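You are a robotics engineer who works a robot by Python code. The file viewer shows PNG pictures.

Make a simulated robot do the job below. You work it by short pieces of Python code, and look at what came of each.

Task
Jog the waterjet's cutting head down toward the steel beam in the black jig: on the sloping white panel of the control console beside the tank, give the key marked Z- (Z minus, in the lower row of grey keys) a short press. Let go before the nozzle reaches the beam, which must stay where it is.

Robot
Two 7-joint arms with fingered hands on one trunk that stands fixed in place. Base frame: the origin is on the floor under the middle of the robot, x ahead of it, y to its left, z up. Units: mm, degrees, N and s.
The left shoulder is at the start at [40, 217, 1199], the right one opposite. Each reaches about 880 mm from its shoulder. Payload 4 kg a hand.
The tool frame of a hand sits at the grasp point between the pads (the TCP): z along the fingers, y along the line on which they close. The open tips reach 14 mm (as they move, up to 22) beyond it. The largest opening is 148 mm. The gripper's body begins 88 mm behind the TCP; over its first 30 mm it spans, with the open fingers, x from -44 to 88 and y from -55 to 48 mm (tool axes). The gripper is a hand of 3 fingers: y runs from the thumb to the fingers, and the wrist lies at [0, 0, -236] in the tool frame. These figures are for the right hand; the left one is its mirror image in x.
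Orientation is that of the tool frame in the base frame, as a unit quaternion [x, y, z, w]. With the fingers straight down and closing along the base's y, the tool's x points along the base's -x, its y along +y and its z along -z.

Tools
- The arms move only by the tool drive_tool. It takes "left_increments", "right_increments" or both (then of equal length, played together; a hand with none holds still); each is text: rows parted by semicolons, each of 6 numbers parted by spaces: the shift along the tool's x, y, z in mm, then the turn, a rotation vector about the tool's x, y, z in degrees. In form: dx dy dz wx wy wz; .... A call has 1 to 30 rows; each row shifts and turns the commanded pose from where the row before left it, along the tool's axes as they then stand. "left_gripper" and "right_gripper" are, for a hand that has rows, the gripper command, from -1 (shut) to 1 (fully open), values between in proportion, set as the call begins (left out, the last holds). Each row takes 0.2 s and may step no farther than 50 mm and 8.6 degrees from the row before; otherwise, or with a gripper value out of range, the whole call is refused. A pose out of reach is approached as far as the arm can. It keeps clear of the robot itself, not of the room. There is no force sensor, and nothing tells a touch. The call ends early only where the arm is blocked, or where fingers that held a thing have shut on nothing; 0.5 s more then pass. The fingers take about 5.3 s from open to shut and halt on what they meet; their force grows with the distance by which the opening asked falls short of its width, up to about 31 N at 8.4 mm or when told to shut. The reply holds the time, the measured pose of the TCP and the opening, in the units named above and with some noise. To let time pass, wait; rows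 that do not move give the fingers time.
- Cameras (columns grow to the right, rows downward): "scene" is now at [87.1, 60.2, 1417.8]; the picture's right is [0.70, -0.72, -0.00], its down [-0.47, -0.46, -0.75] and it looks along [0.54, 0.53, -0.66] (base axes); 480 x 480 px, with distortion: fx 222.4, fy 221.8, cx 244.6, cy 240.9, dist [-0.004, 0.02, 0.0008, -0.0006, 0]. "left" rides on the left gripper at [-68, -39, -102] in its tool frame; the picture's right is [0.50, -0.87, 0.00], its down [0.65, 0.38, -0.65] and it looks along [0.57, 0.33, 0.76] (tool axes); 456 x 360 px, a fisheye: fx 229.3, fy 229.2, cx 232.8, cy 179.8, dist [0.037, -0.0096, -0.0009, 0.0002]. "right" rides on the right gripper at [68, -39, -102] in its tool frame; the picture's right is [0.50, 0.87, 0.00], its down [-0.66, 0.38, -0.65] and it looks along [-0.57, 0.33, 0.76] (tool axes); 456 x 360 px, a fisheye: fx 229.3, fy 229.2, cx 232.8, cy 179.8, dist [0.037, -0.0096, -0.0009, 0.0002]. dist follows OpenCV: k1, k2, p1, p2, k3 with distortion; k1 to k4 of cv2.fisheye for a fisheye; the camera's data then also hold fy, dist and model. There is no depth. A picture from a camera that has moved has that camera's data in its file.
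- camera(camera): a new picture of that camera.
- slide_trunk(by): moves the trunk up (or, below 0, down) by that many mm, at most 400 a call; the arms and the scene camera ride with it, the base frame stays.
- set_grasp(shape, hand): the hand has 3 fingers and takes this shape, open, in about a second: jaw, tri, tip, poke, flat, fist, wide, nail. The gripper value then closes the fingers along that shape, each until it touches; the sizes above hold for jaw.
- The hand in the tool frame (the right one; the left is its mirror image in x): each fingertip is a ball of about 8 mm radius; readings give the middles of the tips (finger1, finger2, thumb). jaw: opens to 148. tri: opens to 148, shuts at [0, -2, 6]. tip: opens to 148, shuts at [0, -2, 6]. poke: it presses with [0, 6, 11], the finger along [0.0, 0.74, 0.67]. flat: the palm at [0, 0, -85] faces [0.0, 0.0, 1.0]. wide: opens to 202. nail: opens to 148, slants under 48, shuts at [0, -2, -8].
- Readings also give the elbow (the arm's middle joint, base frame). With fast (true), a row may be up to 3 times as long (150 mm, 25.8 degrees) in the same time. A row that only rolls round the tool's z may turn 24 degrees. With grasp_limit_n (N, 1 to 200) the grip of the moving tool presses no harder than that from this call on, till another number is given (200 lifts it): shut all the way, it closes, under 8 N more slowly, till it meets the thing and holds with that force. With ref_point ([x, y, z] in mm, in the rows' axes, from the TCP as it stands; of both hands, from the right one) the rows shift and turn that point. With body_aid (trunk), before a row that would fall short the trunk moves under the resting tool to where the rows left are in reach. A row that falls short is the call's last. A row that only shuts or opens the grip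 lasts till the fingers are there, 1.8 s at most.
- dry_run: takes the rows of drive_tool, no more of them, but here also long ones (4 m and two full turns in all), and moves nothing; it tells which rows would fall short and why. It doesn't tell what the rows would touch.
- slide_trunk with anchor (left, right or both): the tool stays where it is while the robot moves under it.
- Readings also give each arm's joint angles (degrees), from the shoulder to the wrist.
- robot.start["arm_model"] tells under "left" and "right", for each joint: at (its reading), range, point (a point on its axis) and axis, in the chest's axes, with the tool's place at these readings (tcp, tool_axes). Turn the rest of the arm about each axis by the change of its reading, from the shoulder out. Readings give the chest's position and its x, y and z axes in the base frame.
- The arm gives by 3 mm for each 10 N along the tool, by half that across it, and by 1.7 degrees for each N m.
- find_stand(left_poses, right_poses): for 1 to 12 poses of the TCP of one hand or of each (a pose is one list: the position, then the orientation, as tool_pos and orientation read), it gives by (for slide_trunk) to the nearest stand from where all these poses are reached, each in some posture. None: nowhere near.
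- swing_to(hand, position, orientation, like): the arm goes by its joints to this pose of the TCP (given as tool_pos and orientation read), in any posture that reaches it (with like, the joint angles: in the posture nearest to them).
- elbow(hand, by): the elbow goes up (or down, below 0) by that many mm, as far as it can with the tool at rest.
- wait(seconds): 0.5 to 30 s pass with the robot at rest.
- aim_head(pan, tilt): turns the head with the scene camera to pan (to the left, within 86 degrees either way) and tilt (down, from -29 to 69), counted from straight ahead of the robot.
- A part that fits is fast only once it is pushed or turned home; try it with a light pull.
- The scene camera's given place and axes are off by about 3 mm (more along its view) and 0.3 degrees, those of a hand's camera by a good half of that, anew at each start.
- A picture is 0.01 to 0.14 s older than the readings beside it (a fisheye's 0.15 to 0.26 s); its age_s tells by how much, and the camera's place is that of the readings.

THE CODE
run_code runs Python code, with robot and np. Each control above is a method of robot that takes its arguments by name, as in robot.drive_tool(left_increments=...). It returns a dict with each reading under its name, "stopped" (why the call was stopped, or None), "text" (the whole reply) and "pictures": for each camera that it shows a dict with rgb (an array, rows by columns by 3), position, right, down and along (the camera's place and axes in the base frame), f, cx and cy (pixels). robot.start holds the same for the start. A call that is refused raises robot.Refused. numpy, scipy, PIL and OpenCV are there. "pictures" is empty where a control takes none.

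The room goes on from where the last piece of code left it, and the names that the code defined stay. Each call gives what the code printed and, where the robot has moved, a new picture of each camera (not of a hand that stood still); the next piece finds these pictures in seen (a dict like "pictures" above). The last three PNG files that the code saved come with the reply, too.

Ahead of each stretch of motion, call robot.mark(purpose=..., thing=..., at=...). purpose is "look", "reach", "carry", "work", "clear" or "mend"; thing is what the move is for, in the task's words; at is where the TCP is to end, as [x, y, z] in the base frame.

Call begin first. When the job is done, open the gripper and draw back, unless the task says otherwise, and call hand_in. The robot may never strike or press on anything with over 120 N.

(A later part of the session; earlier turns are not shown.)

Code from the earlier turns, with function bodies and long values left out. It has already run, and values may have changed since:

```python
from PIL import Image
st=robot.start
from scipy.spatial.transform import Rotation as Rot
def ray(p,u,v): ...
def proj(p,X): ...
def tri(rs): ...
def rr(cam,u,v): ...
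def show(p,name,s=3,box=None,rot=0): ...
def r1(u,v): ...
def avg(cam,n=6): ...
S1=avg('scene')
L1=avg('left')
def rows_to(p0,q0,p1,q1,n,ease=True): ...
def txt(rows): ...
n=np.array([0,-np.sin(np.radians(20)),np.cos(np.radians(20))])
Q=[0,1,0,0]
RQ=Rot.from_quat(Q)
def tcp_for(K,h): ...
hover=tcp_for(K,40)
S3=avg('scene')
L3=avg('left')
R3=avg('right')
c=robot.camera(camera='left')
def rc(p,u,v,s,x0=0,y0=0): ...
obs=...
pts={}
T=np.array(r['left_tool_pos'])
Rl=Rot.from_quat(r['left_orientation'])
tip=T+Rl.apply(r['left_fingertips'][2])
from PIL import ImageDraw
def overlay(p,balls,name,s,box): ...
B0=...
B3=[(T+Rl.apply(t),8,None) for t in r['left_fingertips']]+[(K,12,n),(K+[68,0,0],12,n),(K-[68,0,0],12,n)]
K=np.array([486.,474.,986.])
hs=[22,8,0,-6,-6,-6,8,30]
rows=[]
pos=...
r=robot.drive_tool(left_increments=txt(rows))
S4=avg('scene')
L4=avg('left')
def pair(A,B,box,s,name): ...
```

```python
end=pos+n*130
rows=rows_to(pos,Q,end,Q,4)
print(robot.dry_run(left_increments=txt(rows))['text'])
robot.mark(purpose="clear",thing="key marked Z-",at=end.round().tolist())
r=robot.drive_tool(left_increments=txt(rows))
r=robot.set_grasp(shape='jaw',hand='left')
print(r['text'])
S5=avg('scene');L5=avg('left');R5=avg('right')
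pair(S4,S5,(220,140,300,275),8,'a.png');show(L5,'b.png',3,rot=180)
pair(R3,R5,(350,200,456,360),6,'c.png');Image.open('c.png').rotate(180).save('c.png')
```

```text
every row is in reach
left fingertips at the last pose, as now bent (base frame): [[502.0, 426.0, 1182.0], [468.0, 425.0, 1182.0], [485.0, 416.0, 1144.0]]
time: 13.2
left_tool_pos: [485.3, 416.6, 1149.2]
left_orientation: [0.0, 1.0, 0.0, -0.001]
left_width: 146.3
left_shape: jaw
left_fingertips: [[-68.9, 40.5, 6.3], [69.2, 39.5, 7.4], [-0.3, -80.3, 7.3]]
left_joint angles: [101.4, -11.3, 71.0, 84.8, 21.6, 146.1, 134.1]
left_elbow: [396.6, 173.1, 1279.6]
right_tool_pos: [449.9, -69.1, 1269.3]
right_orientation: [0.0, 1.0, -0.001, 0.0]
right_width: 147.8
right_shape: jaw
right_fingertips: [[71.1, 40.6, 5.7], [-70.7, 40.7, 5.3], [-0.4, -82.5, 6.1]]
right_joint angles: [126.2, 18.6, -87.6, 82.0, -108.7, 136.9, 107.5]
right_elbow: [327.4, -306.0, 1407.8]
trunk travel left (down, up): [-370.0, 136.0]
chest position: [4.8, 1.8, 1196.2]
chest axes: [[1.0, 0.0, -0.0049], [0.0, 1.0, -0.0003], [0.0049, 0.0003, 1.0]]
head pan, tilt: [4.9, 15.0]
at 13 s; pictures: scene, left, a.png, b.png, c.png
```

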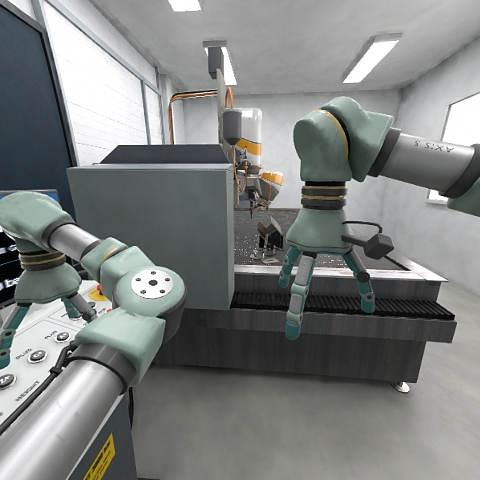

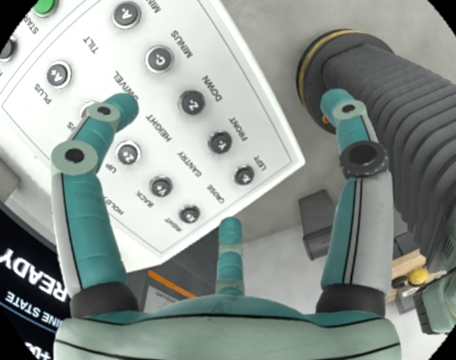

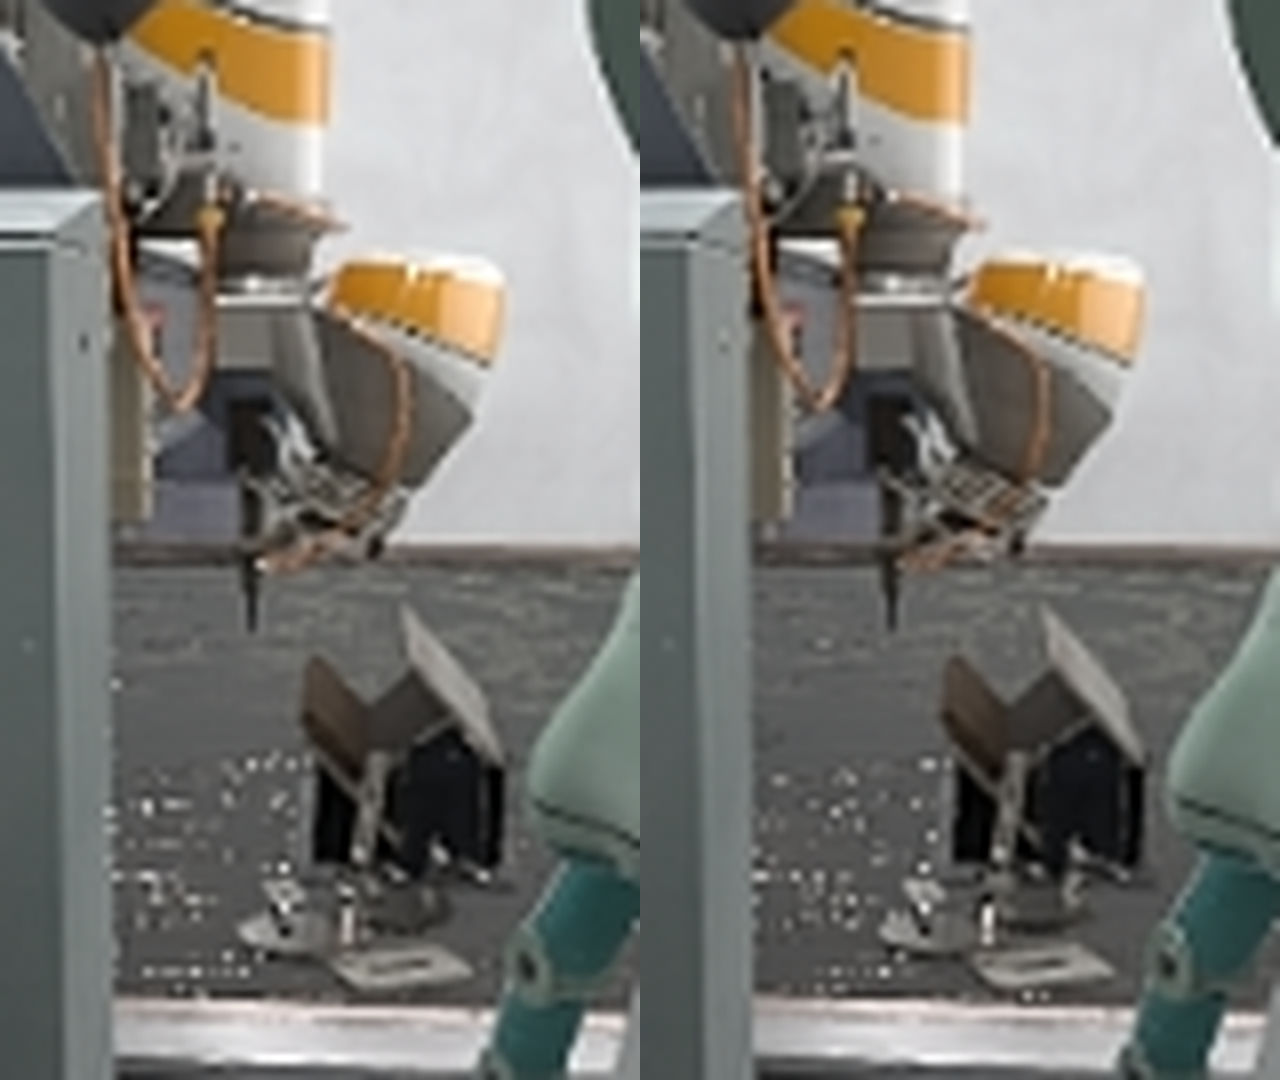

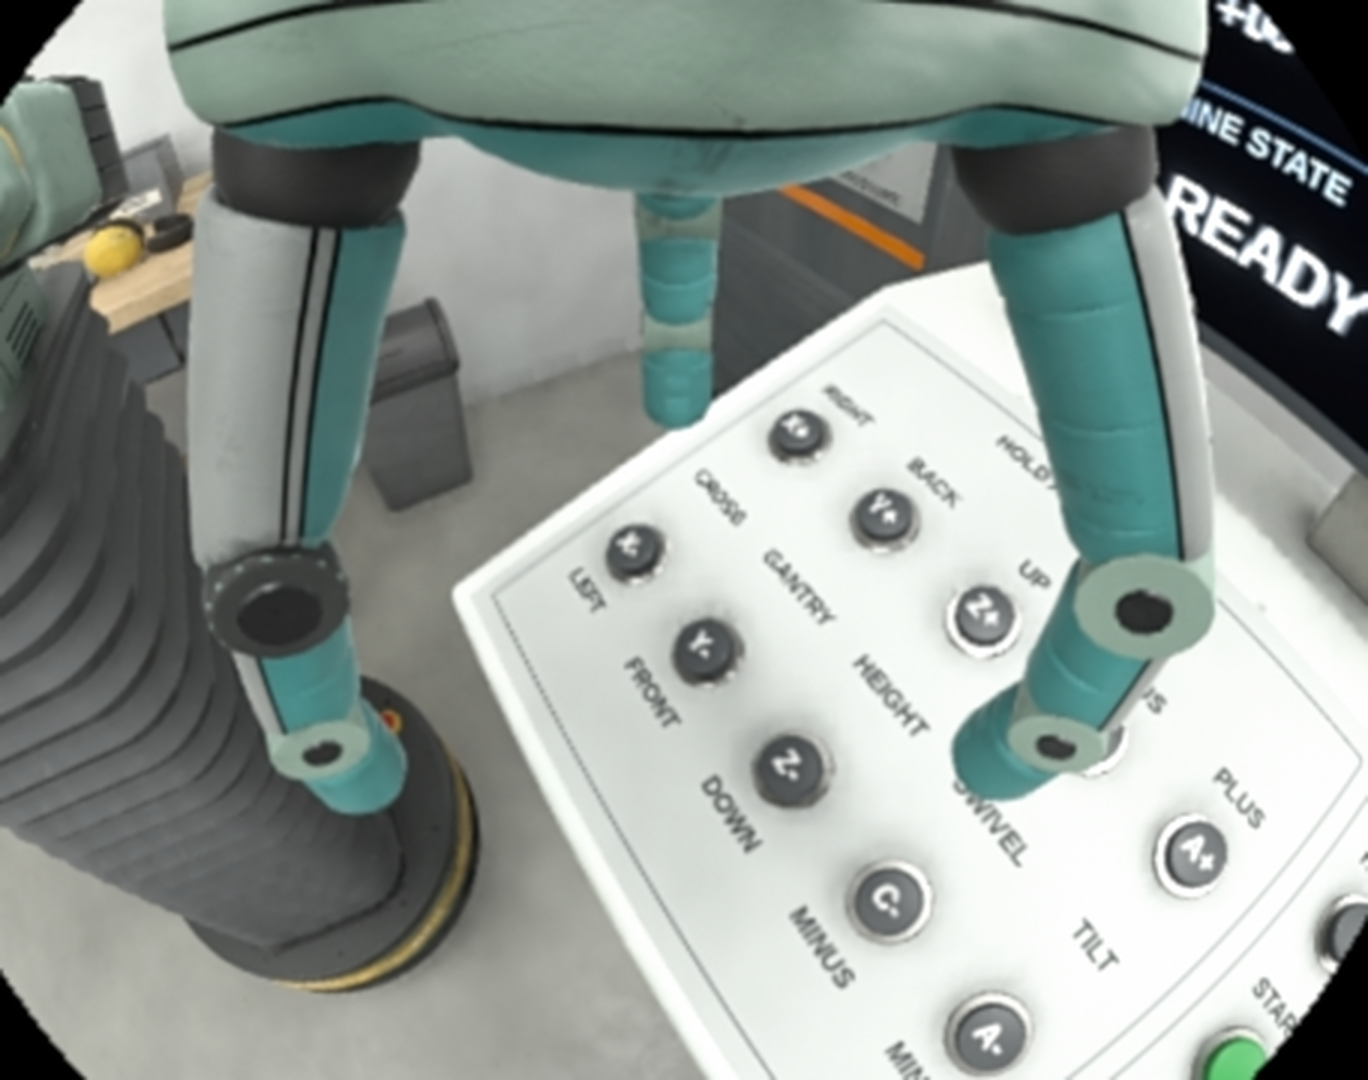

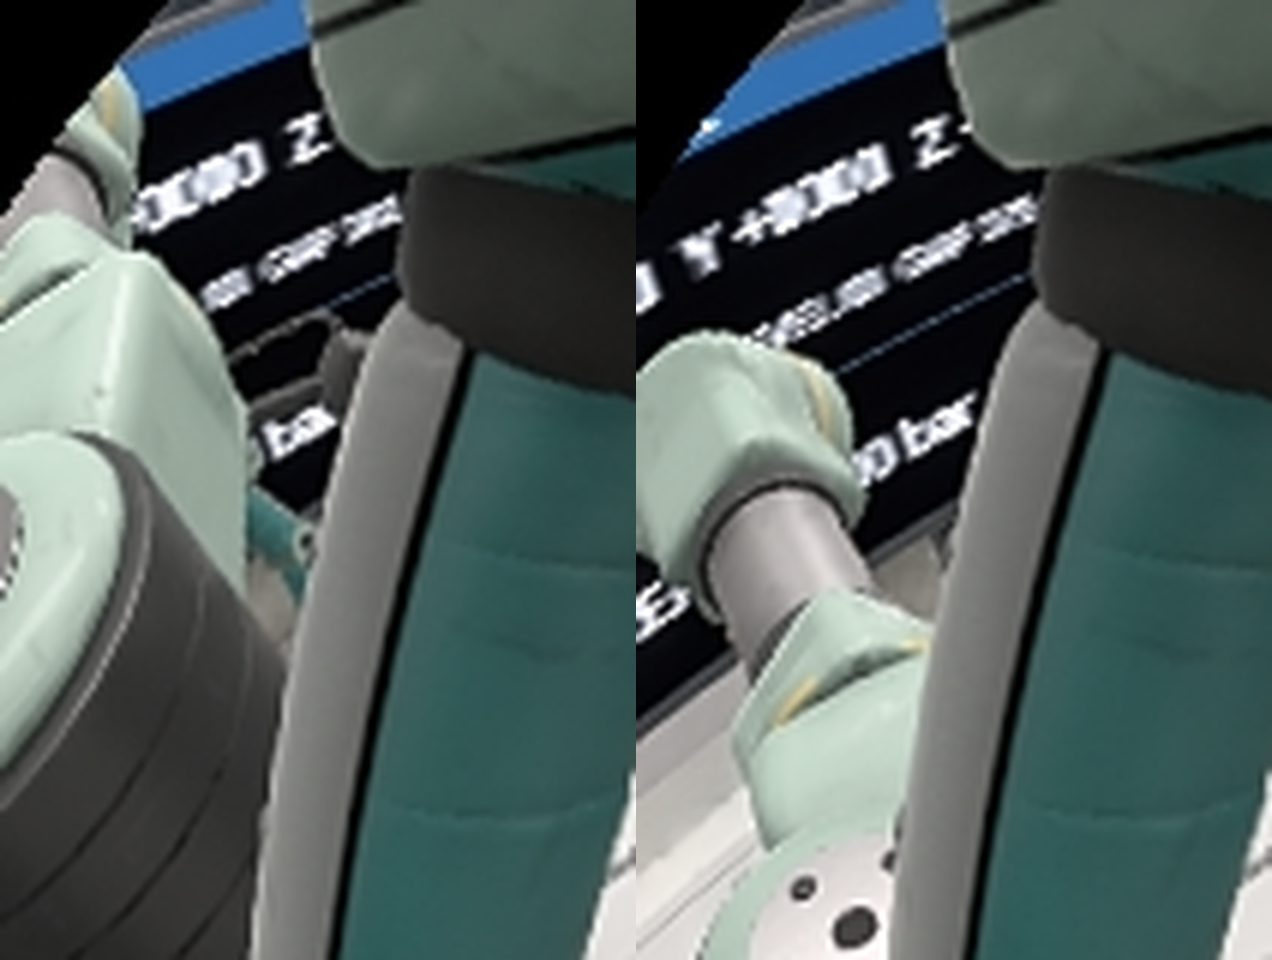

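Request:
hand_in()

```text
Handed in.
```

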